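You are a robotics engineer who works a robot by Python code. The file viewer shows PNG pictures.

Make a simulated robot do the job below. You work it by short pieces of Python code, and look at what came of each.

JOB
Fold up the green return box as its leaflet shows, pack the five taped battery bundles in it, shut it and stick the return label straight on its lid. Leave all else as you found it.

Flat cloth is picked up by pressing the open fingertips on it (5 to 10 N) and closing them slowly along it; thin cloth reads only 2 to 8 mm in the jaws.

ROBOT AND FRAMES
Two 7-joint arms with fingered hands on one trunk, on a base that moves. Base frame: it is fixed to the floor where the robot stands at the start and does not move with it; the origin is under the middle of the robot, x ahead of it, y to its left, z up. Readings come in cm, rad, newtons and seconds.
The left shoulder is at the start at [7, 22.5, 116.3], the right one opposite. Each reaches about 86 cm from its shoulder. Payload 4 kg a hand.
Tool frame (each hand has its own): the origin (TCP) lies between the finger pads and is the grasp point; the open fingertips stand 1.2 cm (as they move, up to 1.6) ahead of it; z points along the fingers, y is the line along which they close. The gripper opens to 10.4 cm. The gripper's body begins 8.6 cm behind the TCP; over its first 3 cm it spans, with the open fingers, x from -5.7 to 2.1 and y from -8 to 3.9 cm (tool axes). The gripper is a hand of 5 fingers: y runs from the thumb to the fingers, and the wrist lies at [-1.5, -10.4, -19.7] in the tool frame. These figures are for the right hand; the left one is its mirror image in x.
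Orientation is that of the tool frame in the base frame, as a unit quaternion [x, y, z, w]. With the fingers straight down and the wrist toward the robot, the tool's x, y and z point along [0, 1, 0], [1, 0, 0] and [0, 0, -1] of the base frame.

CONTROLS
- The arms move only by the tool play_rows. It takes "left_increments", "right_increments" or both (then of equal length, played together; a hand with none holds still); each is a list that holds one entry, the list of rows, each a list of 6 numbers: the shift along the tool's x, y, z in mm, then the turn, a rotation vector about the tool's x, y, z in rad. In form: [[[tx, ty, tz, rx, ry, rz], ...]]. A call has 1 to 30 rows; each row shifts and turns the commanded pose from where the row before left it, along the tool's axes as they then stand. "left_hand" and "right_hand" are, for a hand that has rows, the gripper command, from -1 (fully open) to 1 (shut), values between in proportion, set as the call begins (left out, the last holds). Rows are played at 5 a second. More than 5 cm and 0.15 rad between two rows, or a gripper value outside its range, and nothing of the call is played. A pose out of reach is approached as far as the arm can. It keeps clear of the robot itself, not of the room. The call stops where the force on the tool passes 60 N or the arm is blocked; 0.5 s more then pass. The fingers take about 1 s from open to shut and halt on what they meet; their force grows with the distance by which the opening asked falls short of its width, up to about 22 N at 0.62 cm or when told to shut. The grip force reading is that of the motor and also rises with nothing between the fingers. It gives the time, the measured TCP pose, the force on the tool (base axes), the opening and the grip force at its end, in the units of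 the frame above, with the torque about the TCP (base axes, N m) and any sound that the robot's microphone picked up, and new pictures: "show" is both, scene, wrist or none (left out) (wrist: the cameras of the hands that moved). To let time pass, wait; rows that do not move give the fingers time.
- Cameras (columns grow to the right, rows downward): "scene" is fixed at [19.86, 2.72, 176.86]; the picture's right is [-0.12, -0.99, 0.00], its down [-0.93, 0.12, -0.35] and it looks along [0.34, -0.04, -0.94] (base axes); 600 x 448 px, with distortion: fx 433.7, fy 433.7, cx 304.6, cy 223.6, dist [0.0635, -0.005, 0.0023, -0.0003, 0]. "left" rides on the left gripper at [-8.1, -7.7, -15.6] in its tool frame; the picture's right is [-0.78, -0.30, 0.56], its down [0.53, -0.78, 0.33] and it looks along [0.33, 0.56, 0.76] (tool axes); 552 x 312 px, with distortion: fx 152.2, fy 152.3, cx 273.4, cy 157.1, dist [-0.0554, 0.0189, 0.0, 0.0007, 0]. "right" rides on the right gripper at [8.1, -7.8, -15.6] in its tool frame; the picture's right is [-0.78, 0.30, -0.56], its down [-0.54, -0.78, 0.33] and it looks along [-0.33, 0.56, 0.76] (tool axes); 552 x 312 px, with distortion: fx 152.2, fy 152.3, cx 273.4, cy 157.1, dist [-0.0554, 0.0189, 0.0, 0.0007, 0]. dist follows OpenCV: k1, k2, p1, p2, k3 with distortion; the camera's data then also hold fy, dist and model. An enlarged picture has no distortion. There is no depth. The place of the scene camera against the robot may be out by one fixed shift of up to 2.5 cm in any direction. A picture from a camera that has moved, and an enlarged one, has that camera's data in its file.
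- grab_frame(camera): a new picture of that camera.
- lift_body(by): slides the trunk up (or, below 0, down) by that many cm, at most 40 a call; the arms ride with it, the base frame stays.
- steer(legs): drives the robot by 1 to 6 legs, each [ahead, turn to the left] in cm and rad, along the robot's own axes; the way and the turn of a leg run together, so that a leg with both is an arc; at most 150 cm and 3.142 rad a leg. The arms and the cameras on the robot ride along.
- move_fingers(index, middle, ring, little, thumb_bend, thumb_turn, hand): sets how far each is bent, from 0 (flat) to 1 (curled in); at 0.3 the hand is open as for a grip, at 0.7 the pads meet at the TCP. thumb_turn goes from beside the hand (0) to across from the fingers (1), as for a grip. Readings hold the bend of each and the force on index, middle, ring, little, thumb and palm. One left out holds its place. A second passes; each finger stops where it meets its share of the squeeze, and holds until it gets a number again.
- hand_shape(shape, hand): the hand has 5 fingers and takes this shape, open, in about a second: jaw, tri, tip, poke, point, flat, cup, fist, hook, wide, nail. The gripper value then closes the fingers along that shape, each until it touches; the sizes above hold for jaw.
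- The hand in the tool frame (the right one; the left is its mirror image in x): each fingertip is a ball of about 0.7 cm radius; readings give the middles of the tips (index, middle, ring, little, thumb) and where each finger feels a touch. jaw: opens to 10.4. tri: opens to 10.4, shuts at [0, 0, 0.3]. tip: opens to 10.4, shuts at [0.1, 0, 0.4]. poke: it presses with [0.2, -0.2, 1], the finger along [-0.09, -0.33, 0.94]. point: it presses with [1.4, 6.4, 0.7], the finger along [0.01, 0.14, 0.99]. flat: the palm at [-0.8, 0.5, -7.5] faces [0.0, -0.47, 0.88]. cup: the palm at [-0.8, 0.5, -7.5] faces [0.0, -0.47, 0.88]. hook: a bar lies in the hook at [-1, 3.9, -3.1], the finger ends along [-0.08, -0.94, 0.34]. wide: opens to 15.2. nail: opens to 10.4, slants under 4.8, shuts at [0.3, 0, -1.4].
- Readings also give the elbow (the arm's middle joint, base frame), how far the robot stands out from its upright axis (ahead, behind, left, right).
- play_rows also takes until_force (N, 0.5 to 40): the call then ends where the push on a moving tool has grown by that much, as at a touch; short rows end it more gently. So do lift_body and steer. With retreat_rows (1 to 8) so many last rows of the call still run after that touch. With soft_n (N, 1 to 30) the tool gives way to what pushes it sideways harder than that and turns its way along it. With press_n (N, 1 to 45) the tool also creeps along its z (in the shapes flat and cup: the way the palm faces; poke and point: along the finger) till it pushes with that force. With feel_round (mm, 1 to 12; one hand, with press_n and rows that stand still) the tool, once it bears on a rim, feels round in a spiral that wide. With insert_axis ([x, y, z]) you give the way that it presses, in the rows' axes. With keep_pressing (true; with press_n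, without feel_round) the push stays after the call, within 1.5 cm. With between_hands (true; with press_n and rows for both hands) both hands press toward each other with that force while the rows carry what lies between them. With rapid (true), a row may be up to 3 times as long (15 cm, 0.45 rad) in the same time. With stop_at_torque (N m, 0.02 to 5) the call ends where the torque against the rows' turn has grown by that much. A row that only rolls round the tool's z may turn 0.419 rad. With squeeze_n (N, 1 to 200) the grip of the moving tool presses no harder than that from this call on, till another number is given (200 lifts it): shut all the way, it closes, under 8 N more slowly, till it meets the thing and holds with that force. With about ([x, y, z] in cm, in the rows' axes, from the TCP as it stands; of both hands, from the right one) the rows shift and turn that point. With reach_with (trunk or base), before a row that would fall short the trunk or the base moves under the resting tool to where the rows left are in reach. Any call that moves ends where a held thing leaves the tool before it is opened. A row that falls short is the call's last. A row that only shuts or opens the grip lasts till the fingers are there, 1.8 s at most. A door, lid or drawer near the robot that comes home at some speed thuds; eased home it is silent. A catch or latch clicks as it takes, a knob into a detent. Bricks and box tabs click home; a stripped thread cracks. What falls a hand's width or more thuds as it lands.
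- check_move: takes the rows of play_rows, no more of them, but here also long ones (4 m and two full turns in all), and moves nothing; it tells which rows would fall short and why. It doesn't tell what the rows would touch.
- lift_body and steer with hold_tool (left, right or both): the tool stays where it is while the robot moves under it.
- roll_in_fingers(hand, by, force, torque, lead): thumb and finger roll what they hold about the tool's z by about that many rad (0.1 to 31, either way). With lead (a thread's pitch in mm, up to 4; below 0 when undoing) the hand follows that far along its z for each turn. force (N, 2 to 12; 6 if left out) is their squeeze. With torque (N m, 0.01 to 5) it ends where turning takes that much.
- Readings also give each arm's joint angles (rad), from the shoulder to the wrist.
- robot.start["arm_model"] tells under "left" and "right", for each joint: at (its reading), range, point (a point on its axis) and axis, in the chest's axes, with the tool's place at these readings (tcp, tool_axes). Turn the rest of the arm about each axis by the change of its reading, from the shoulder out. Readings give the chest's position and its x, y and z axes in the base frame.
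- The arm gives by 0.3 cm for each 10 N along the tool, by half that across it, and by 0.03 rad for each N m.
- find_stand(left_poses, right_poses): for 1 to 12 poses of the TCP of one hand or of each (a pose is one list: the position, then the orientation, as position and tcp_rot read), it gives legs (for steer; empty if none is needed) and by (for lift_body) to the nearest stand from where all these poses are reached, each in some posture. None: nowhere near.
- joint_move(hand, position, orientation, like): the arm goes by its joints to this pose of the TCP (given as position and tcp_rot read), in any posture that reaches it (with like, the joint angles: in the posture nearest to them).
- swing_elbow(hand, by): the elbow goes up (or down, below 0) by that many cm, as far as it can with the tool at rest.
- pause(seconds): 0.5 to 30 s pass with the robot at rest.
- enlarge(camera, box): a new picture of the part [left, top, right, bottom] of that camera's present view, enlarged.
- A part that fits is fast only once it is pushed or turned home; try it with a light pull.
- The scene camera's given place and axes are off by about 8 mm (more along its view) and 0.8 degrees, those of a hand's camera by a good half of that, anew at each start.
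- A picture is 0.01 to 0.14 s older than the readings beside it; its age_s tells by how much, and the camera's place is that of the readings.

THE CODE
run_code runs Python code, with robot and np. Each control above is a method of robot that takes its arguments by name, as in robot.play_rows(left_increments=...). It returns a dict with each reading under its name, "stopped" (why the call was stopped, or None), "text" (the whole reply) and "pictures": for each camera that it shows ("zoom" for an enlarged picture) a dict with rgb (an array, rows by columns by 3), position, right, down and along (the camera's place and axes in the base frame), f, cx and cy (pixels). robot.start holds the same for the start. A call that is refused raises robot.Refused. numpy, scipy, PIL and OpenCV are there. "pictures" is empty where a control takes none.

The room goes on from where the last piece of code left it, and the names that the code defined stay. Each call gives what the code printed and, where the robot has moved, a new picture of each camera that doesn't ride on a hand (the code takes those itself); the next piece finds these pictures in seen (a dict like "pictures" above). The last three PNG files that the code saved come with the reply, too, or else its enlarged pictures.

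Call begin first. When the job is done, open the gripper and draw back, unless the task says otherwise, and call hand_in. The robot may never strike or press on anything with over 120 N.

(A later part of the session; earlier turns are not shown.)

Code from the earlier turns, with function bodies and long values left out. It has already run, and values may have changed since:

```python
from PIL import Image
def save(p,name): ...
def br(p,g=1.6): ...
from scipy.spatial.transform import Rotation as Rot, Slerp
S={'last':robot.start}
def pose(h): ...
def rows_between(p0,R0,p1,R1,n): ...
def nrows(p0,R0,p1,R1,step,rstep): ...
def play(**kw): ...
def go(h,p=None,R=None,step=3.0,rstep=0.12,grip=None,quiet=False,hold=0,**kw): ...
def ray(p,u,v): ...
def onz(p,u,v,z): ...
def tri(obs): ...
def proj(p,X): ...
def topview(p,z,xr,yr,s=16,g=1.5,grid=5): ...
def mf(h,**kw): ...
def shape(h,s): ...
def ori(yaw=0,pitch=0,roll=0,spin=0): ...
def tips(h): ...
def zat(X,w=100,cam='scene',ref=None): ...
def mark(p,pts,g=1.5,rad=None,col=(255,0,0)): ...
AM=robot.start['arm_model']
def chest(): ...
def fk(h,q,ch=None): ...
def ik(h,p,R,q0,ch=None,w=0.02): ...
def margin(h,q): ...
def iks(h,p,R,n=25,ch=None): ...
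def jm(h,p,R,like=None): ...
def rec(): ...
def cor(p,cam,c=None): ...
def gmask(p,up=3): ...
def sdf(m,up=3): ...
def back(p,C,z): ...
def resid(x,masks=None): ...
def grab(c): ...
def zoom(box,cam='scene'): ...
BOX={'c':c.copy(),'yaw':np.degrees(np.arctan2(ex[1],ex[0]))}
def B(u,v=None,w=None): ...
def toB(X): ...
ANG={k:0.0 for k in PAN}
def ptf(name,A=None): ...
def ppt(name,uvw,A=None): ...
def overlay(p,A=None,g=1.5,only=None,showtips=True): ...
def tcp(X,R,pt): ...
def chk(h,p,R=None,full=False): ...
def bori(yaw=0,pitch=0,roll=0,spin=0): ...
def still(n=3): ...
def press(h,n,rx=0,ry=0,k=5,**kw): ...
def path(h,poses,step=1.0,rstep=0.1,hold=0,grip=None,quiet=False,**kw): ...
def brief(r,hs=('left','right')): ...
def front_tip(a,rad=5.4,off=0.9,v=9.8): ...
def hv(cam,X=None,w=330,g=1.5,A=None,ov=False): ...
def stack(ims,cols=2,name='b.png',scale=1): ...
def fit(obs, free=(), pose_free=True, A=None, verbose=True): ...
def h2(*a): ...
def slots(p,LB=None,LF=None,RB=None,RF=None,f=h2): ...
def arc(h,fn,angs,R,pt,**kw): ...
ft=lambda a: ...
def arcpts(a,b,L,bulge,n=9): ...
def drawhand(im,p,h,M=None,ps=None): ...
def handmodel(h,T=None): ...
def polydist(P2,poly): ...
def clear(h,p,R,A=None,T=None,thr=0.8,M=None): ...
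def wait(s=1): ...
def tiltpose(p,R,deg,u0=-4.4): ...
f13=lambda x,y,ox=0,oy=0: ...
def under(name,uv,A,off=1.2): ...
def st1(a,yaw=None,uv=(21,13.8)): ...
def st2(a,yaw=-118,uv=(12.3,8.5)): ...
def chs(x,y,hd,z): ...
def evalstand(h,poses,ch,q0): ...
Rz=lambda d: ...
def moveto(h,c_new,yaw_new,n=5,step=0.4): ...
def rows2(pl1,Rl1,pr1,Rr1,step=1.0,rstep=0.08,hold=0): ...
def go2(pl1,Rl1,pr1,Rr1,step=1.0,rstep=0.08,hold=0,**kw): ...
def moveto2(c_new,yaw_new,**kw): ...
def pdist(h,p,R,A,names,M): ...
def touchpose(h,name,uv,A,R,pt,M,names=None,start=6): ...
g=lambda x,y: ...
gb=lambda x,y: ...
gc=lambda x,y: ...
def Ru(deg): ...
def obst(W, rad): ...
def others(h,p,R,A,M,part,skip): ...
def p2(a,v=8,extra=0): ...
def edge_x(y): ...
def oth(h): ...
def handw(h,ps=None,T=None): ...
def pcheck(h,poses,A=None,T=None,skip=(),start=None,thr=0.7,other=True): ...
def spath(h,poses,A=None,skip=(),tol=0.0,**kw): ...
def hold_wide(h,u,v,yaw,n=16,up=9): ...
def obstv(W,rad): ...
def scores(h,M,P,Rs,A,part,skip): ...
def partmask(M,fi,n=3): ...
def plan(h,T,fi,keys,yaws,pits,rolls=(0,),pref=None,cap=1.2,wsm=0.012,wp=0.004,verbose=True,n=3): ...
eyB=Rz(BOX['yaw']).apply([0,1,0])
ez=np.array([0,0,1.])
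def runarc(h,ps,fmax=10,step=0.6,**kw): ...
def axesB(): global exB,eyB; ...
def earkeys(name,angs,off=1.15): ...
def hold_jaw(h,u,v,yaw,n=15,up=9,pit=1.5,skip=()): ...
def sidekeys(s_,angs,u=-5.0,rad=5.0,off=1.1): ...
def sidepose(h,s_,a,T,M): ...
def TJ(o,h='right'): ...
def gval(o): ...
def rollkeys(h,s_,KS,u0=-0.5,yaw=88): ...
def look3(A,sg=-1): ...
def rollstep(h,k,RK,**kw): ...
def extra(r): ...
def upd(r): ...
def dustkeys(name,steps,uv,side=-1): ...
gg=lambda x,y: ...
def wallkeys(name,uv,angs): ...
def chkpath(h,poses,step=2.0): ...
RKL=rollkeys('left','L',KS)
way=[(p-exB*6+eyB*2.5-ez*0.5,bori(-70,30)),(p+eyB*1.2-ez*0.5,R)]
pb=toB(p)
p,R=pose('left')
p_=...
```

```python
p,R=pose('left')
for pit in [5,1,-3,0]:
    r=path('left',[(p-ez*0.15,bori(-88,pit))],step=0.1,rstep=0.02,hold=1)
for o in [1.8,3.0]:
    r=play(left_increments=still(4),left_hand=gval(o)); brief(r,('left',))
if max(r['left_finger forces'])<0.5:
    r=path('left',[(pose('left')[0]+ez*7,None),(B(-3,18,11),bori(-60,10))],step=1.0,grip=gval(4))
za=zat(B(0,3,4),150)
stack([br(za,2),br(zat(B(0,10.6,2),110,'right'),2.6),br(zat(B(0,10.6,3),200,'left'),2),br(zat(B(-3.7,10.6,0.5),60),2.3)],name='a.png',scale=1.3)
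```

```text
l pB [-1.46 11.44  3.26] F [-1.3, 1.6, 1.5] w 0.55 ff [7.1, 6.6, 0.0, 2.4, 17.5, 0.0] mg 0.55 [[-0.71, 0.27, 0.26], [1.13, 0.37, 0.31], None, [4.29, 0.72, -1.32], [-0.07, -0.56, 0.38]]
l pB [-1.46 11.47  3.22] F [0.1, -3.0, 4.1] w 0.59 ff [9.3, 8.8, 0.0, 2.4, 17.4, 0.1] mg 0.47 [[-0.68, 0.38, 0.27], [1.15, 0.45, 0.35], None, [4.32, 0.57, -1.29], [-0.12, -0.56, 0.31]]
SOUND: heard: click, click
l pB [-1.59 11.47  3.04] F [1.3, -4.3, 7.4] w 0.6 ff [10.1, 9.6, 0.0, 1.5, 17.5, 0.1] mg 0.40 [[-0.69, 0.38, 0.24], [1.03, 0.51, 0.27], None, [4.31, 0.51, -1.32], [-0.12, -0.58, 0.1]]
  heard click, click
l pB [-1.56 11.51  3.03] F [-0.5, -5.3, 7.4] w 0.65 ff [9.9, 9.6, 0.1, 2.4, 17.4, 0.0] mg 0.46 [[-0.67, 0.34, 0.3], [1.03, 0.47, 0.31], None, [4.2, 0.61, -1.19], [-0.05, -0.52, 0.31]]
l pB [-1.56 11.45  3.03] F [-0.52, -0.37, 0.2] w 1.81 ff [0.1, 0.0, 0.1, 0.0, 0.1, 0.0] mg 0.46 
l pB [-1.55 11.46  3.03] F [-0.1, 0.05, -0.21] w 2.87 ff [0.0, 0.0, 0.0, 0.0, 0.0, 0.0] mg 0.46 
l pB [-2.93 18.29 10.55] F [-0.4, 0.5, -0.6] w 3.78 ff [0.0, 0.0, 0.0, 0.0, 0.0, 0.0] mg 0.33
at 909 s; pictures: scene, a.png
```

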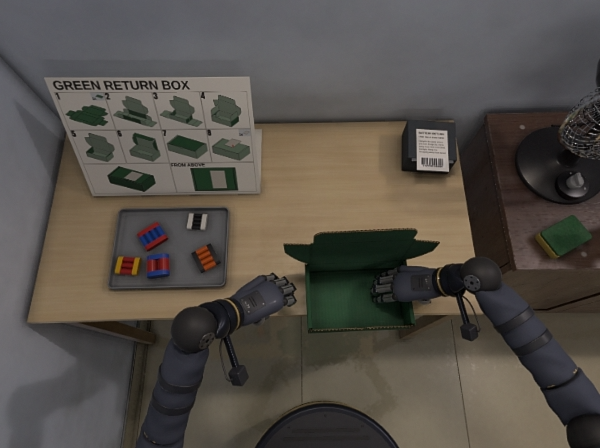

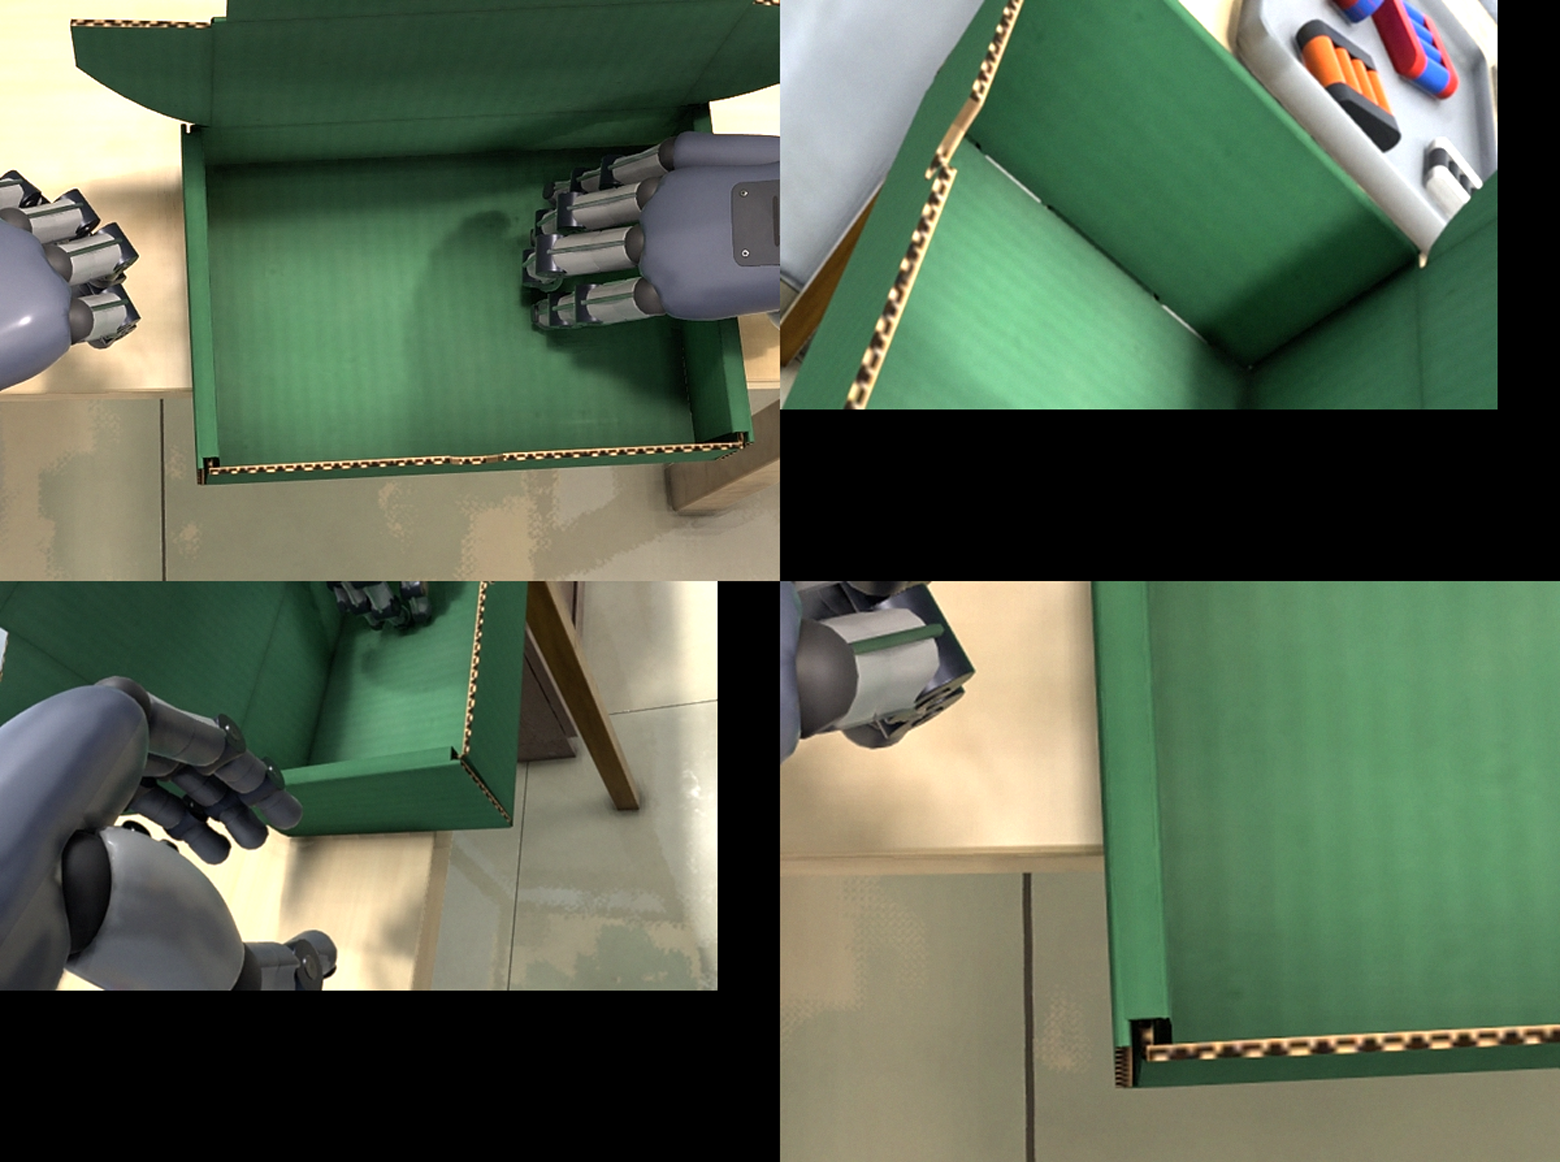

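```python
ANG.update(soL=90,spL=90,siL=90,efL=90,ebL=90,back=90,front=90)
def fitbox(p,FL,FR,BL=None,BR=None,f=g,extra=(),free=()):
    o=[(p,'front',(-13.5,10.95),f(*FL)),(p,'front',(-13.5,-10.95),f(*FR))]
    if BL: o.append((p,'back',(13.55,10.9),f(*BL)))
    if BR: o.append((p,'back',(13.55,-10.9),f(*BR)))
    fit(o+list(extra),free=free); axesB()
fitbox(za,(208,471),(744,445),(193,128),(707,106),extra=[(za,'lid',(27.8,10.05),g(212,19))],free=['lid'])
r=path('right',[(pose('right')[0]+ez*2.5,None)],step=1)
r=path('right',[(B(-1.3,-10.85,4),bori(89,0))],step=1,grip=gval(4))
r=spath('left',[(B(-1.3,10.85,9),bori(-89,0)),(B(-1.3,10.85,4),bori(-89,0))],step=1.5,tol=-0.3)
r=play(left_increments=still(6),right_increments=still(6),left_hand=1,right_hand=1,squeeze_n=10); brief(r)
(pl_,Rl_),(pr_,Rr_)=pose('left'),pose('right')
r=go2(pl_+ez*0.5,Rl_,pr_+ez*0.5,Rr_,step=0.3)
r=moveto2((45.0,-4.0),-4.0,step=0.8,rstep=0.03)
(pl_,Rl_),(pr_,Rr_)=pose('left'),pose('right')
r=go2(pl_-ez*0.55,Rl_,pr_-ez*0.55,Rr_,step=0.2)
r=play(left_increments=still(4),right_increments=still(4),left_hand=gval(4),right_hand=gval(4),squeeze_n=200)
axesB()
r=go2(pl_+ez*7,Rl_,pr_+ez*7,Rr_,step=1.5)
r=go2(B(-6,15,14),bori(-45,10),B(-6,-22,14),bori(45,10),step=2)
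za=zat(B(0,0,4),170)
Image.fromarray(overlay(za,g=1.8)).resize((1200,894)).save('a.png')
```

```text
box [ 37.68 -10.26  76.17] -3.99 {'lid': np.float64(-2.4)} res [ 2.6 -0.3 -2.6  1.   2.5  0.3 -7.4 -0.1  4.3 -0.2]
r pB [ -0.73 -10.31   2.96] F [-0.5, -0.1, -0.4] w 10.14 ff [0.0, 0.0, 0.0, 0.1, 0.0, 0.0] mg 0.71 
r pB [ -1.21 -10.98   3.89] F [0.4, -0.4, -0.8] w 5.03 ff [0.1, 0.0, 0.0, 0.0, 0.0, 0.0] mg 0.66 
l pB [-1.42 10.89  4.08] F [0.6, -0.3, 0.5] w 3.78 ff [0.0, 0.0, 0.0, 0.0, 0.0, 0.0] mg 0.45 
l pB [-1.44 10.87  4.12] F [-0.22, -1.73, 0.49] w 0.23 ff [5.3, 2.9, 3.3, 2.3, 10.9, 0.0] mg 0.45 [[-0.67, 0.1, 0.55], [1.22, 0.15, 0.31], [2.79, 0.07, 0.13], [4.29, 0.18, -1.16], [-0.03, -0.98, 0.31]]
r pB [ -1.28 -10.86   3.94] F [0.1, 1.76, -0.17] w 0.68 ff [4.9, 1.8, 1.6, 2.8, 8.1, 0.0] mg 0.66 [[0.63, 0.55, 0.35], [-1.09, 0.56, 0.26], [-2.83, 0.66, -0.07], [-4.31, 0.56, -1.29], [-0.03, -0.37, 0.27]]
l pB [-1.32 10.88  4.53] F [-1.2, -3.4, -1.5] w 0.21 ff [5.5, 2.9, 3.1, 2.6, 10.8, 0.0] mg 0.44 [[-0.74, 0.09, 0.53], [1.22, 0.11, 0.22], [2.8, 0.14, 0.1], [4.3, 0.06, -1.16], [0.05, -0.9, 0.22]]
r pB [ -1.48 -10.89   4.43] F [0.1, 3.0, -0.8] w 0.68 ff [5.2, 1.7, 1.6, 2.6, 8.0, 0.0] mg 0.65 [[0.59, 0.6, 0.38], [-1.08, 0.6, 0.35], [-2.83, 0.52, -0.03], [-4.37, 0.59, -1.15], [0.04, -0.47, 0.3]]
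l pB [-1.62 10.8   4.72] F [-0.6, -3.7, -0.1] w 0.19 ff [5.5, 3.3, 3.3, 2.0, 10.1, 0.0] mg 0.43 [[-0.66, 0.06, 0.47], [1.1, 0.11, 0.27], [2.78, 0.18, 0.03], [4.27, 0.16, -1.22], [-0.07, -0.8, 0.28]]
r pB [ -1.54 -10.87   4.36] F [0.7, 3.3, 0.5] w 0.63 ff [5.3, 2.0, 1.7, 2.7, 7.9, 0.0] mg 0.64 [[0.59, 0.62, 0.41], [-1.11, 0.64, 0.33], [-2.67, 0.59, 0.0], [-4.29, 0.6, -1.24], [0.0, -0.44, 0.23]]
l pB [-1.38 10.86  4.02] F [-1.4, -4.4, -0.4] w 0.18 ff [5.5, 3.5, 3.5, 2.2, 9.9, 0.1] mg 0.43 [[-0.58, 0.07, 0.47], [1.1, 0.13, 0.32], [2.73, 0.24, 0.11], [4.29, 0.12, -1.18], [0.03, -0.79, 0.4]]
r pB [ -1.42 -11.04   3.95] F [0.8, 3.3, 0.3] w 0.67 ff [5.4, 2.1, 1.9, 2.4, 7.8, 0.0] mg 0.65 [[0.64, 0.53, 0.4], [-1.12, 0.5, 0.37], [-2.7, 0.59, -0.06], [-4.3, 0.67, -1.21], [-0.01, -0.41, 0.33]]
l pB [-1.79 10.99 11.83] F [0.9, 0.6, -0.3] w 4.19 ff [0.0, 0.0, 0.0, 0.1, 0.1, 0.0] mg 0.30 
r pB [ -1.46 -10.8   11.38] F [-0.1, 0.0, 0.0] w 3.97 ff [0.1, 0.0, 0.0, 0.0, 0.1, 0.0] mg 0.54 
l pB [-6.11 14.89 14.11] F [-0.5, -0.5, -0.8] w 4.19 ff [0.0, 0.0, 0.0, 0.0, 0.1, 0.0] mg 0.11 
r pB [ -5.89 -22.06  13.89] F [0.1, -1.1, 1.1] w 3.97 ff [0.1, 0.0, 0.1, 0.0, 0.0, 0.0] mg 0.06
at 928 s; pictures: scene, a.png
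```

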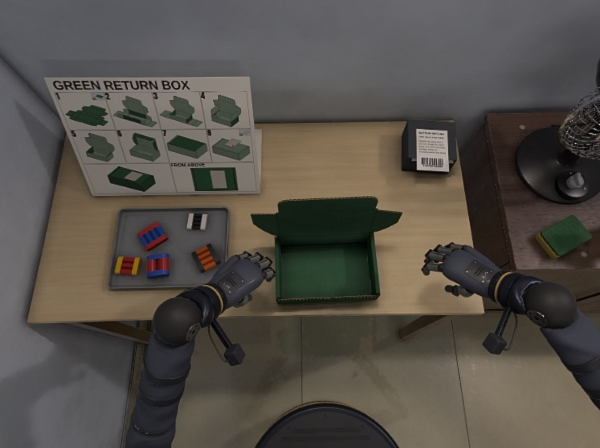

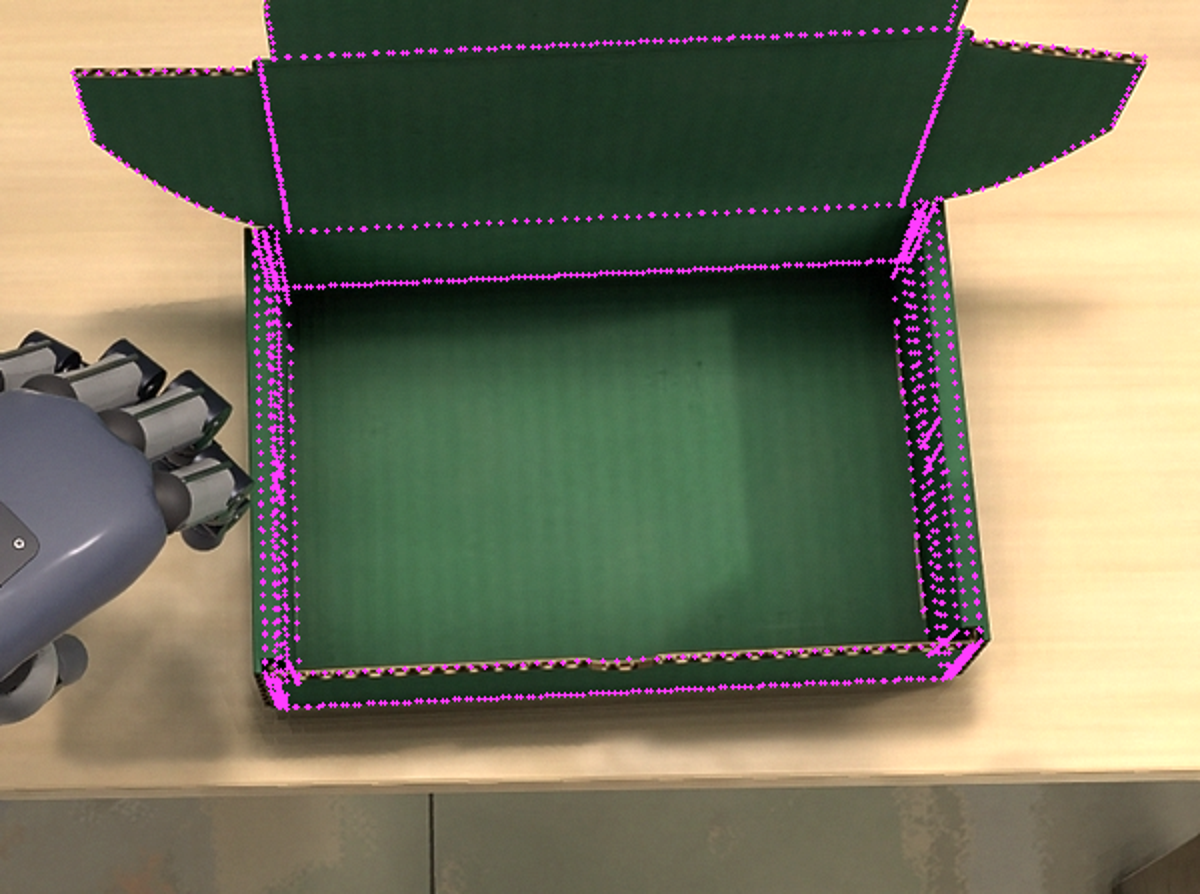

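```python
import inspect
p=grab('scene')
z=zoom([90,180,260,320],'scene')
from PIL import Image
Image.fromarray(p['rgb']).resize((1200,896),Image.LANCZOS).save('sc.png')
Image.fromarray(z['rgb']).save('z.png')
print(z['rgb'].shape)
```

```text
(447, 600, 3)
at 928 s; pictures: sc.png, z.png
```

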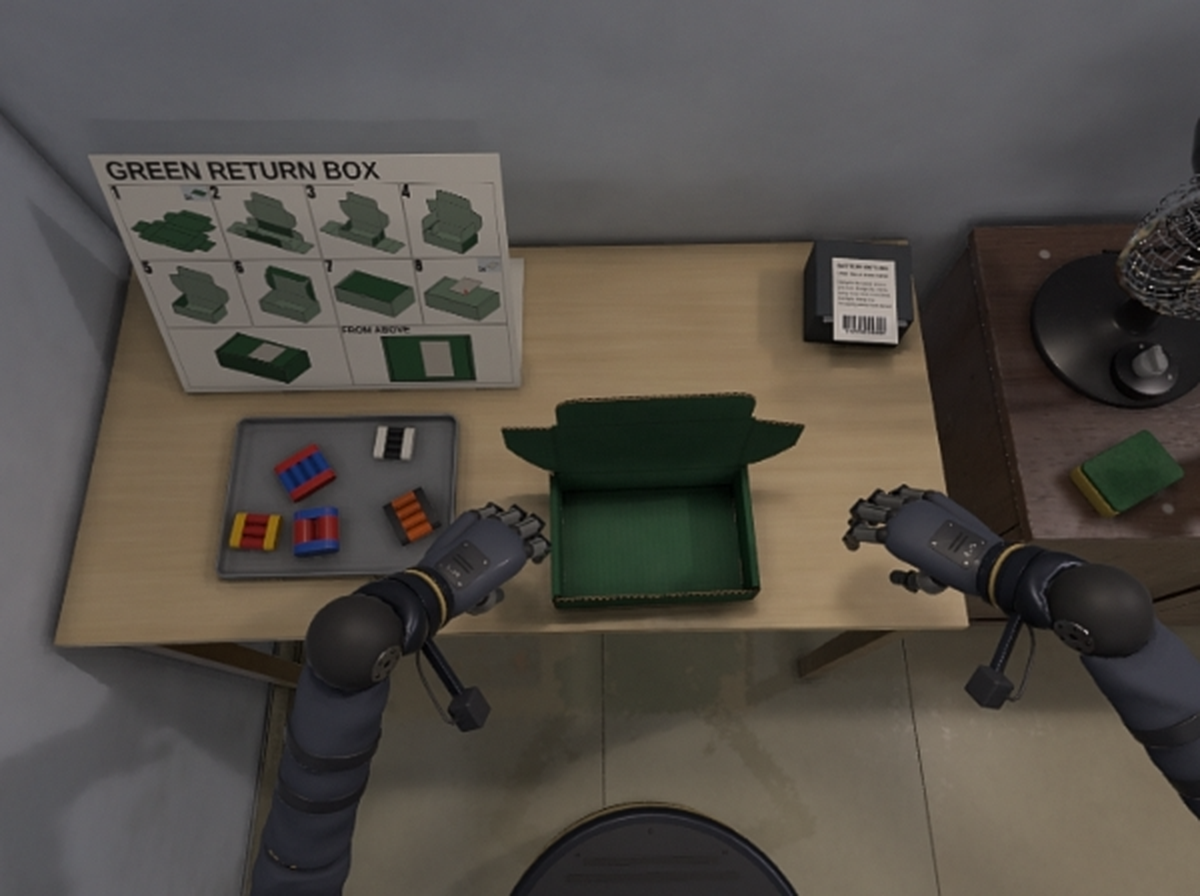

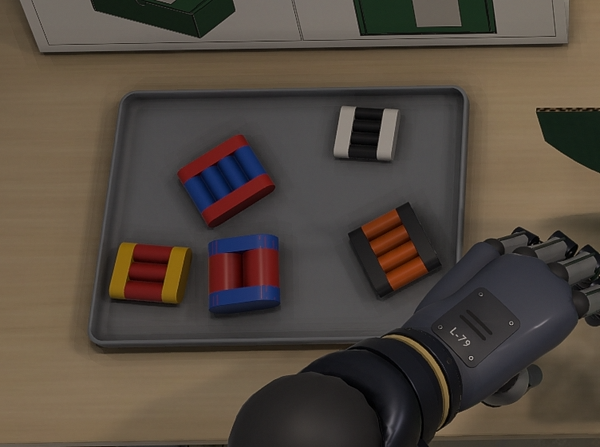

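```python
cs={'wb':(197,221),'or':(206,258),'rb':(153,236),'br':(159,265),'ye':(127,266)}
Z={}
ims=[]
for k,(u,v) in cs.items():
    Z[k]=zoom([u-25,v-19,u+25,v+19],'scene')
    print(k,Z[k]['rgb'].shape)
    ims.append(br(Z[k],1.6))
print(type(ims[0]))
stack(ims,cols=3,name='b.png')
```

```text
wb (447, 600, 3)
or (447, 600, 3)
rb (447, 600, 3)
br (447, 600, 3)
ye (447, 600, 3)
<class 'numpy.ndarray'>
at 928 s; pictures: b.png
```

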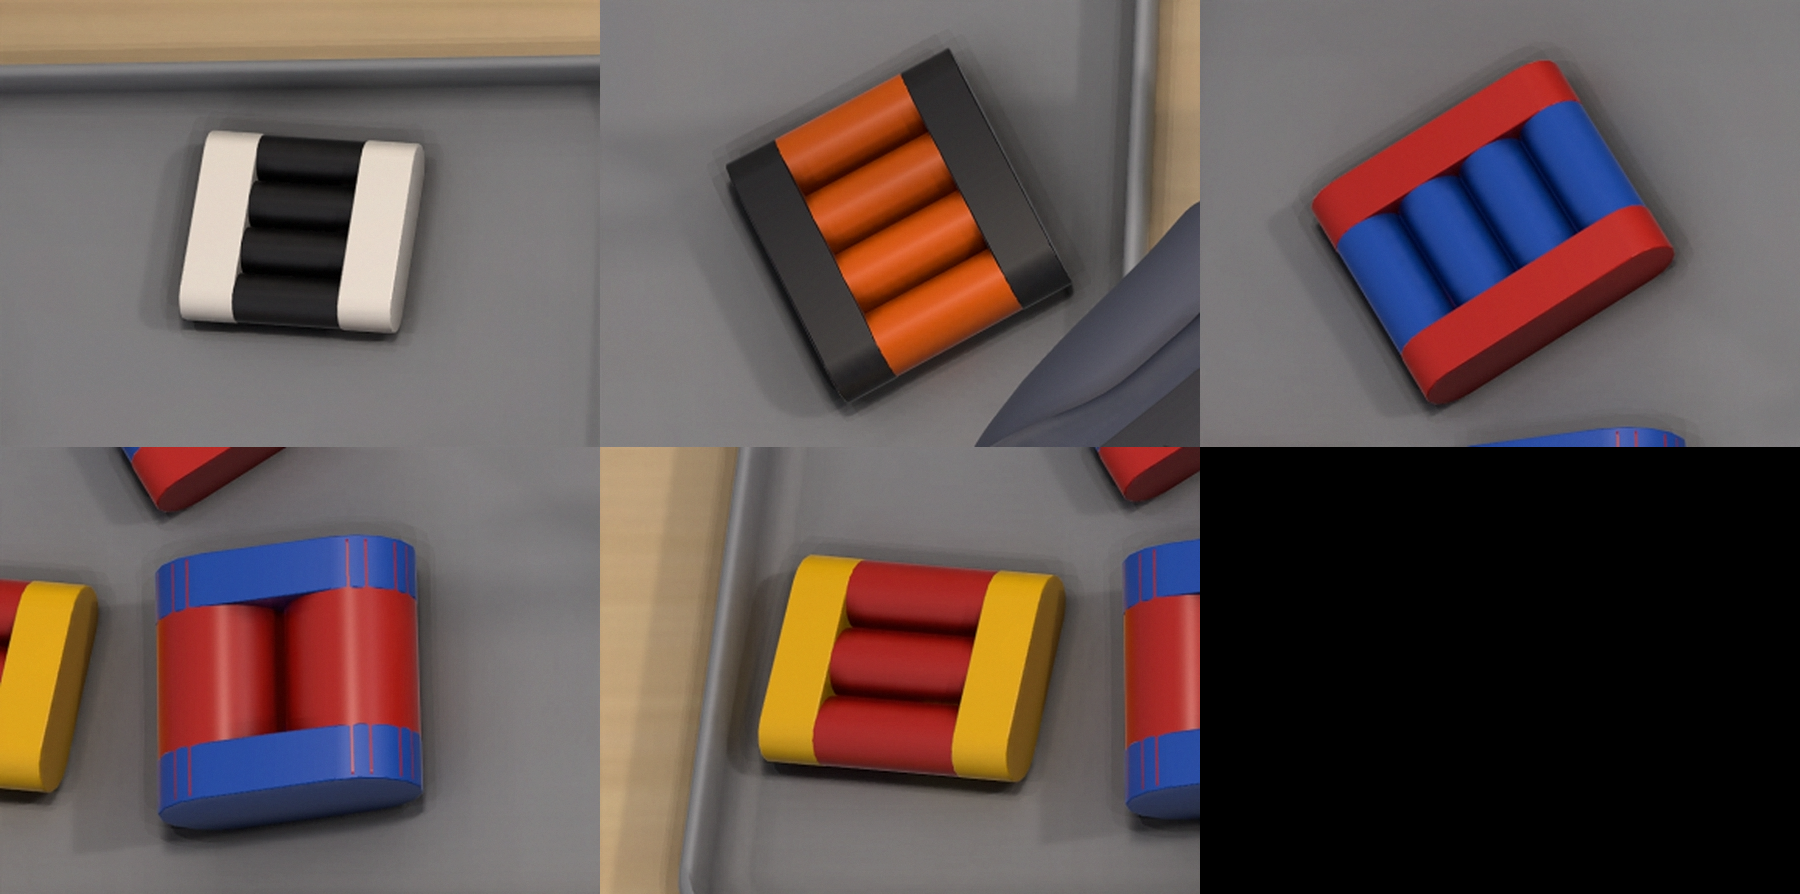

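```python
import cv2
from scipy.optimize import minimize
def bpts(c,ang,L,n,r,z0):
    # ang: direction of the cell axis (deg)
    a=np.radians(ang); ea=np.array([np.cos(a),np.sin(a),0]); eb=np.array([-np.sin(a),np.cos(a),0])
    P=[]
    for s in (-1,1):
        for t in np.linspace(0,2*np.pi,48,endpoint=False):
            off=(n-1)*r*np.sign(np.cos(t))+r*np.cos(t)
            P.append(np.array([c[0],c[1],z0+r])+s*L/2*ea+off*eb+r*np.sin(t)*np.array([0,0,1]))
    return np.array(P)
spec={'wb':(4.45,4,0.525,90),'or':(5.05,4,0.725,110),'rb':(5.05,4,0.725,30),'br':(5.0,2,1.31,5),'ye':(5.05,3,0.725,80)}
hull_obs={
 'wb':[(212,131),(418,144),(424,155),(400,322),(393,332),(185,320),(180,305),(205,142)],
 'or':[(128,165),(349,49),(471,280),(468,294),(248,403),(237,392),(128,185)],
 'rb':[(113,203),(120,187),(330,62),(350,61),(470,243),(472,262),(245,403),(228,398),(116,222)],
 'br':[(156,128),(180,109),(360,88),(412,96),(422,345),(400,359),(190,382),(161,370)],
 'ye':[(210,109),(458,129),(464,143),(432,315),(421,334),(165,316),(159,298),(198,122)]}
BUN={}
ims=[]
def prj(p,P): return np.array([proj(p,X) for X in P])[:,:2]
for k in cs:
    L,n,r,a0=spec[k]
    c0=onz(Z[k],300,230,77)
    def cost(x):
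        H=cv2.convexHull(prj(Z[k],bpts(x[:2],x[2],L*x[3],n,r*x[4],76.3)).astype(np.float32))
        return sum(cv2.pointPolygonTest(H,(float(u),float(v)),True)**2 for u,v in hull_obs[k])
    res=minimize(cost,[c0[0],c0[1],a0,1,1],method='Nelder-Mead',options={'xatol':1e-3,'fatol':1e-2,'maxiter':800,'initial_simplex':np.array([c0[0],c0[1],a0,1,1])+np.vstack([np.zeros(5),np.diag([.3,.3,5,.05,.05])])})
    x=res.x; print(k,np.round(x,2),round(res.fun,1),'L',round(L*x[3],2),'W',round(2*n*r*x[4],2),'d',round(2*r*x[4],2))
    BUN[k]=dict(c=x[:2],ang=x[2],L=L,n=n,r=r)
    im=br(Z[k],1.6).copy()
    for u,v in prj(Z[k],bpts(x[:2],x[2],L*x[3],n,r*x[4],76.3)): cv2.circle(im,(int(u),int(v)),1,(0,255,0),-1)
    ims.append(im)
stack(ims,cols=3,name='b.png')
```

```text
wb [ 61.01  25.8  120.81   1.33   1.4 ] 34.9 L 5.92 W 5.88 d 1.47
Traceback (most recent call last):
  File "code107", line 33, in <module>
    for u,v in prj(Z[k],bpts(x[:2],x[2],L*x[3],n,r*x[4],76.3)): cv2.circle(im,(int(u),int(v)),1,(0,255,0),-1)
        ^^^
ValueError: not enough values to unpack (expected 2, got 1)
at 928 s; pictures: none, as the robot has not moved
```

```python
print(proj(Z['wb'],np.array([60,25,77.])), proj(Z['wb'],np.array([[60,25,77.],[61,25,77]])).shape)
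def prj(p,P): return np.array(proj(p,np.array(P))).reshape(-1,2)
ims=[]
for k in cs:
    L,n,r,a0=spec[k]
    c0=onz(Z[k],300,230,77)
    def cost(x):
        H=cv2.convexHull(prj(Z[k],bpts(x[:2],x[2],L*x[3],n,r*x[4],76.3)).astype(np.float32))
        return sum(cv2.pointPolygonTest(H,(float(u),float(v)),True)**2 for u,v in hull_obs[k])
    best=None
    for da in (-20,0,20):
        x0=np.array([c0[0],c0[1],a0+da,1,1])
        res=minimize(cost,x0,method='Nelder-Mead',options={'xatol':1e-3,'fatol':1e-2,'maxiter':800,'initial_simplex':x0+np.vstack([np.zeros(5),np.diag([.3,.3,5,.05,.05])])})
        if best is None or res.fun<best.fun: best=res
    res=best
    x=res.x; print(k,np.round(x,2),round(res.fun,1),'L',round(L*x[3],2),'W',round(2*n*r*x[4],2),'d',round(2*r*x[4],2))
    BUN[k]=dict(c=x[:2],ang=x[2],L=L*x[3],n=n,r=r*x[4])
    im=br(Z[k],1.6).copy()
    for u,v in prj(Z[k],bpts(x[:2],x[2],L*x[3],n,r*x[4],76.3)): cv2.circle(im,(int(u),int(v)),1,(0,255,0),-1)
    ims.append(im)
stack(ims,cols=3,name='b.png')
```

```text
[[342.75 272.51]] (2, 2)
wb [61.09 25.85 79.6   1.    0.99] 1.2 L 4.43 W 4.17 d 1.04
or [ 51.36  24.01 113.94   1.     1.02] 16.2 L 5.06 W 5.9 d 1.48
rb [58.42 36.7  29.06  1.    0.98] 22.7 L 5.06 W 5.7 d 1.43
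br [50.7  35.15  1.19  1.02  0.98] 4.4 L 5.12 W 5.12 d 2.56
ye [51.72 42.27 78.86  1.    1.  ] 2.5 L 5.03 W 4.34 d 1.45
at 928 s; pictures: b.png
```

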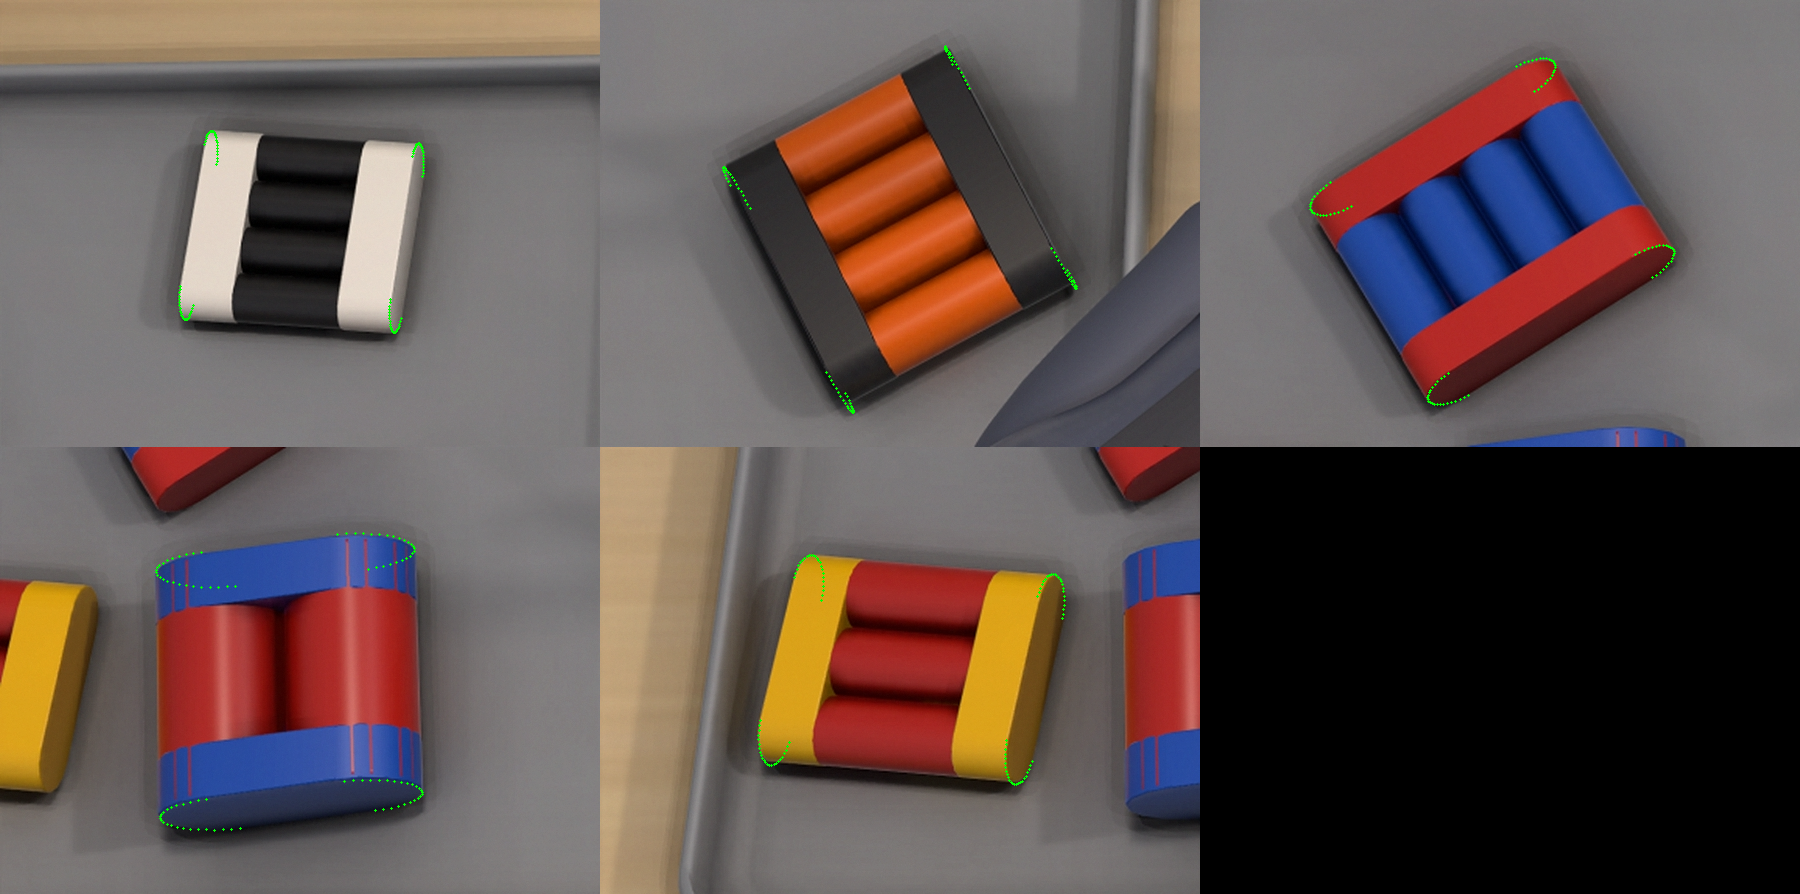

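```python
for h,p_,R_ in [('left',(34,27,96),ori(-30,10)),('right',(31,-29,96),ori(25,10))]:
    print(h, pcheck(h,[(np.array(p_,float),R_)]))
    for s in iks(h,np.array(p_,float),R_,n=16)[:6]: print('  ',[np.round(x,2) if not isinstance(x,float) else round(x,2) for x in s])
print(np.round(AM['left']['range'] if isinstance(AM['left'],dict) and 'range' in AM['left'] else 0,2))
print(ANG, BOX)
```

```text
left {}
   [np.float64(0.18), array([ 0.11,  0.57,  0.39,  2.34,  0.99, -1.68, -0.12]), array([ 3.72, 40.15, 89.67])]
   [np.float64(0.18), array([-0.11,  2.08, -0.31,  2.34,  0.71, -0.21,  1.14]), array([  3.55,  50.91, 132.13])]
   [np.float64(0.18), array([-0.19,  2.23, -0.32,  2.34, -0.09, -0.16,  2.01]), array([  5.35,  48.17, 135.7 ])]
   [np.float64(0.18), array([ 2.29, -0.19,  2.37,  2.34, -1.13, -1.29, -2.56]), array([ 22.08,  15.12, 137.33])]
   [np.float64(0.18), array([ 0.88,  1.67, -1.04,  2.34, -1.95,  0.63, -2.71]), array([ -0.28,  55.25, 118.59])]
   [np.float64(0.18), array([ 1.06,  1.67, -1.2 ,  2.34, -1.95,  0.65, -2.72]), array([ -0.37,  55.28, 117.99])]
right {}
   [np.float64(0.21), array([ 1.82,  1.47, -1.95,  2.3 , -1.99,  0.69, -2.65]), array([ -4.85, -55.45, 117.35])]
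   [np.float64(0.21), array([ 1.79,  1.47, -1.92,  2.3 , -1.99,  0.69, -2.66]), array([ -4.87, -55.45, 117.24])]
   [np.float64(0.21), array([ 0.86,  1.45, -0.95,  2.3 , -1.98,  0.79, -2.72]), array([ -5.2 , -55.36, 114.05])]
   [np.float64(0.21), array([-0.41,  2.16,  0.02,  2.3 ,  0.58, -0.22,  1.33]), array([ -0.49, -50.61, 132.81])]
   [np.float64(0.21), array([ 0.22,  0.58,  0.16,  2.3 ,  0.96, -1.64, -0.06]), array([ -0.82, -41.54,  90.47])]
   [np.float64(0.17), array([-0.43,  2.4 , -0.09,  2.3 , -0.54, -0.21,  2.57]), array([  2.55, -45.94, 137.95])]
[[-1.15  2.97]
 [-0.4   2.57]
 [-2.57  2.57]
 [ 0.03  2.51]
 [-2.86  2.86]
 [-2.01  2.01]
 [-3.    3.  ]]
{'base': 0.0, 'front': 90, 'back': 90, 'lid': np.float64(-2.409921577870085), 'tuck': 0.0, 'efL': 90, 'ebL': 90, 'soL': 90, 'spL': 90, 'siL': 90, 'dL': -10, 'efR': 90, 'ebR': 90, 'soR': 90, 'spR': 90, 'siR': 90, 'dR': np.float64(-0.2779861109108803)} {'c': array([45.  , -4.  , 76.17]), 'yaw': -4.0}
at 928 s; pictures: none, as the robot has not moved
```

```python
r=spath('left',[(np.array([33.,26,97]),ori(-35,10))],step=3.0)
r=spath('right',[(np.array([31.,-29,97]),ori(30,10))],step=3.0)
def natq(h,p,R,q0=(0.25,0.6,0.1,2.2,1.0,-1.5,0.0),ch=None):
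    return ik(h,np.array(p,float),R,np.array(q0),ch)
print(natq('left',(33,26,97),ori(-35,10)))
print(natq('right',(31,-29,97),ori(30,10)))
print(S['last']['left_joint angles'],S['last']['right_joint angles'])
```

```text
l pB [-13.82  29.23  20.7 ] F [0.5, -0.9, 0.2] w 4.19 ff [0.0, 0.0, 0.1, 0.0, 0.0, 0.1] mg 0.02 
r pB [-12.17 -25.94  20.84] F [-0.1, 0.6, -0.3] w 3.97 ff [0.1, 0.0, 0.1, 0.0, 0.0, 0.0] mg -0.00 
(array([ 0.09,  0.68,  0.36,  2.35,  1.12, -1.61, -0.08]), np.float64(1.1965327385646382e-05))
(array([ 0.25,  0.69,  0.14,  2.26,  1.1 , -1.58, -0.09]), np.float64(4.398708913249709e-06))
[0.136, 0.557, 0.394, 2.347, -2.084, 1.728, 2.979] [0.269, 0.588, 0.178, 2.267, -2.096, 1.667, 3.005]
at 931 s; pictures: scene
```

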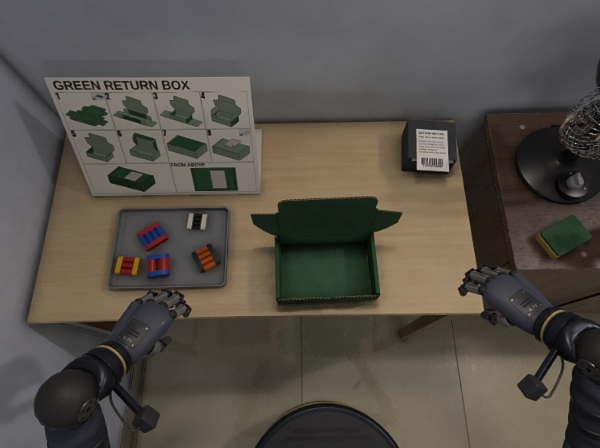

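```python
for h,p_,R_ in [('left',(33,26,97),ori(-35,10)),('right',(31,-29,97),ori(30,10))]:
    q0=np.array(S['last'][h+'_joint angles']); q1=natq(h,p_,R_)[0]
    print(h,[np.round(fk(h,q0+(q1-q0)*s)[0],0).tolist() for s in np.linspace(0,1,7)])
for h,p_,R_ in [('left',(33,26,97),ori(-35,10)),('right',(31,-29,97),ori(30,10))]:
    q1=natq(h,p_,R_)[0]
    try:
        jm(h,np.array(p_,float),R_,like=[float(x) for x in q1])
    except Exception as e: print('ERR',e)
print(S['last']['left_joint angles'],S['last']['right_joint angles'])
```

```text
left [[33.0, 26.0, 97.0], [34.0, 17.0, 109.0], [33.0, 17.0, 123.0], [36.0, 26.0, 130.0], [43.0, 33.0, 123.0], [44.0, 31.0, 109.0], [33.0, 26.0, 97.0]]
right [[31.0, -29.0, 97.0], [32.0, -20.0, 108.0], [32.0, -20.0, 122.0], [35.0, -29.0, 129.0], [41.0, -36.0, 123.0], [41.0, -35.0, 108.0], [31.0, -29.0, 97.0]]
l pB [-14.06  29.19  20.88] F [-0.2, 0.2, 0.9] w 4.21 ff [0.1, 0.0, 0.1, 0.0, 0.1, 0.0] mg 0.17 
[-0.051, 0.949, 0.323, 2.346, 1.216, -1.34, 0.031] [0.65, 49.53, 98.01] [-11.94, 0.8, 116.66]
r pB [-12.34 -25.87  20.93] F [-0.2, 0.2, 0.1] w 3.97 ff [0.0, 0.0, 0.0, 0.0, 0.1, 0.0] mg 0.25 
[0.232, 0.784, 0.096, 2.267, 1.134, -1.484, -0.035] [-2.08, -46.4, 94.5] [-11.95, 0.79, 116.7]
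[-0.052, 0.948, 0.323, 2.346, 1.216, -1.339, 0.033] [0.232, 0.784, 0.096, 2.267, 1.134, -1.484, -0.035]
at 942 s; pictures: scene
```

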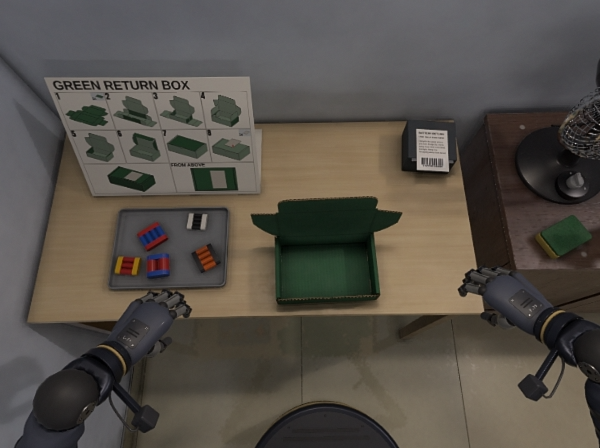

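```python
shape('left','tri')
print(S['last']['left_fingertips'],S['last']['left_bend'],S['last']['left_grip_width'])
TRI={}
for o in (7.0,6.0,5.0):
    r=play(left_increments=[still(4)[0]] if False else [[[0]*6]*4],left_hand=gval(o))
    print(o,S['last']['left_fingertips'],S['last']['left_bend'],S['last']['left_grip_width'])
    TRI[o]=np.array(S['last']['left_fingertips'])
a=zat(pose('left')[0],110); b=grab('left'); 
stack([br(a),cv2.resize(br(b),(791,447))[:, 95:695]],cols=2)
```

```text
[[-0.81, 5.53, 0.39], [0.86, 5.83, 0.38], [2.48, -0.87, -5.04], [3.64, -0.86, -5.73], [0.05, -5.87, 0.16]] [0.32, 0.31, 0.92, 0.93, 0.34, 0.98] 9.75
7.0 [[-0.97, 4.23, 0.38], [0.87, 4.21, 0.42], [2.54, -0.73, -5.54], [3.6, -0.75, -6.26], [-0.01, -4.27, 0.43]] [0.43, 0.43, 0.95, 0.96, 0.43, 0.99] 7.0
6.0 [[-0.86, 3.68, 0.44], [0.93, 3.69, 0.43], [2.54, -0.73, -5.54], [3.56, -0.76, -6.14], [-0.04, -3.82, 0.3]] [0.47, 0.47, 0.95, 0.96, 0.47, 1.0] 5.91
5.0 [[-0.84, 3.2, 0.36], [0.89, 3.26, 0.44], [2.54, -0.76, -5.54], [3.66, -0.79, -6.19], [0.05, -3.28, 0.28]] [0.51, 0.51, 0.95, 0.96, 0.51, 1.0] 4.9
at 948 s; pictures: scene, b.png
```

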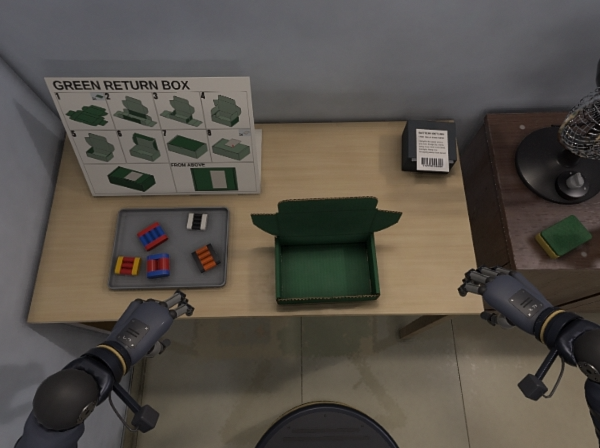

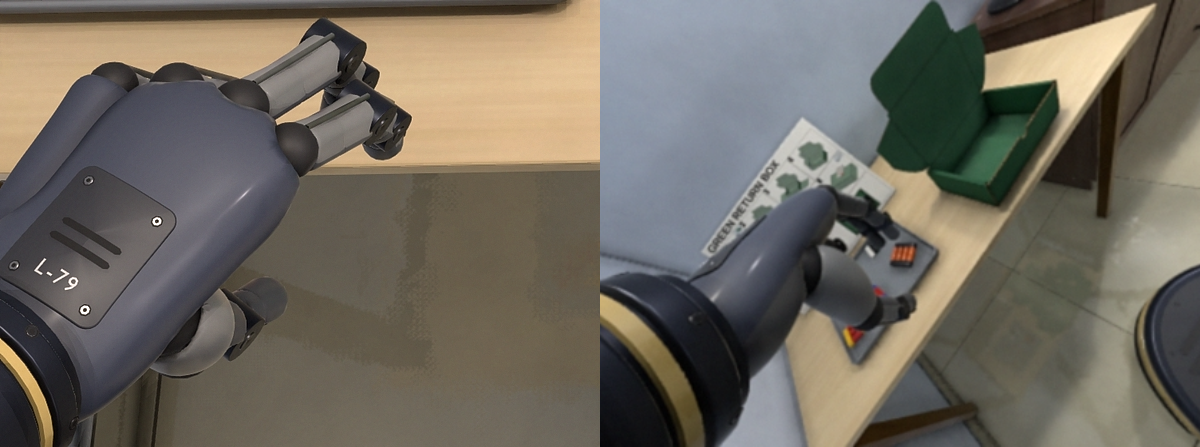

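```python
M6=handmodel('left',TRI[6.0])
print(M6.shape)
print(np.round(M6[:38],1).tolist())
def mclear(p,R,M=M6):
    d=clear('left',p,R,ANG,M=M,thr=2.0)
    return d
print(mclear(B(0,0,1.2),bori(-90,0)))
```

```text
(87, 5)
[[-0.9, 2.3, -7.2, 1.0, 0.0], [-0.9, 3.2, -6.5, 1.0, 0.0], [-0.9, 3.9, -5.7, 1.0, 0.0], [-0.9, 4.4, -4.7, 1.0, 0.0], [-0.9, 4.7, -3.7, 1.0, 0.0], [-0.9, 4.8, -2.6, 1.0, 0.0], [-0.9, 4.7, -1.5, 1.0, 0.0], [-0.9, 4.3, -0.5, 0.8, 0.0], [-0.9, 3.7, 0.4, 0.8, 0.0], [1.1, 2.6, -6.8, 1.0, 1.0], [1.1, 3.7, -6.4, 1.0, 1.0], [1.1, 4.6, -5.6, 1.0, 1.0], [1.0, 5.2, -4.7, 1.0, 1.0], [1.0, 5.5, -3.5, 1.0, 1.0], [1.0, 5.5, -2.4, 1.0, 1.0], [1.0, 5.2, -1.3, 1.0, 1.0], [0.9, 4.6, -0.3, 0.8, 1.0], [0.9, 3.7, 0.4, 0.8, 1.0], [3.0, 2.3, -7.2, 1.0, 2.0], [3.0, 3.1, -6.4, 1.0, 2.0], [3.0, 3.4, -5.4, 1.0, 2.0], [2.9, 3.1, -4.3, 1.0, 2.0], [2.8, 2.3, -3.6, 1.0, 2.0], [2.6, 1.3, -3.3, 1.0, 2.0], [2.5, 0.2, -3.6, 1.0, 2.0], [2.5, -0.5, -4.5, 0.8, 2.0], [2.5, -0.7, -5.5, 0.8, 2.0], [4.9, 1.3, -8.2, 1.0, 3.0], [5.0, 2.1, -7.7, 1.0, 3.0], [4.9, 2.6, -6.9, 1.0, 3.0], [4.6, 2.7, -6.0, 1.0, 3.0], [4.2, 2.2, -5.2, 1.0, 3.0], [3.8, 1.5, -4.8, 1.0, 3.0], [3.6, 0.6, -4.8, 1.0, 3.0], [3.5, -0.3, -5.3, 0.8, 3.0], [3.6, -0.8, -6.1, 0.8, 3.0], [-0.6, -2.4, -8.8, 1.9, 4.0], [-0.8, -3.1, -8.0, 1.9, 4.0]]
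{'idx-base': -0.1, 'mid-base': -0.1, 'thumb-base': 0.0, 'lit-back': 1.7, 'lit-lid': 1.3, 'palm-lid': 1.5, 'idx-table': 0.1, 'mid-table': 0.1, 'thumb-table': 0.2}
at 948 s; pictures: none, as the robot has not moved
```

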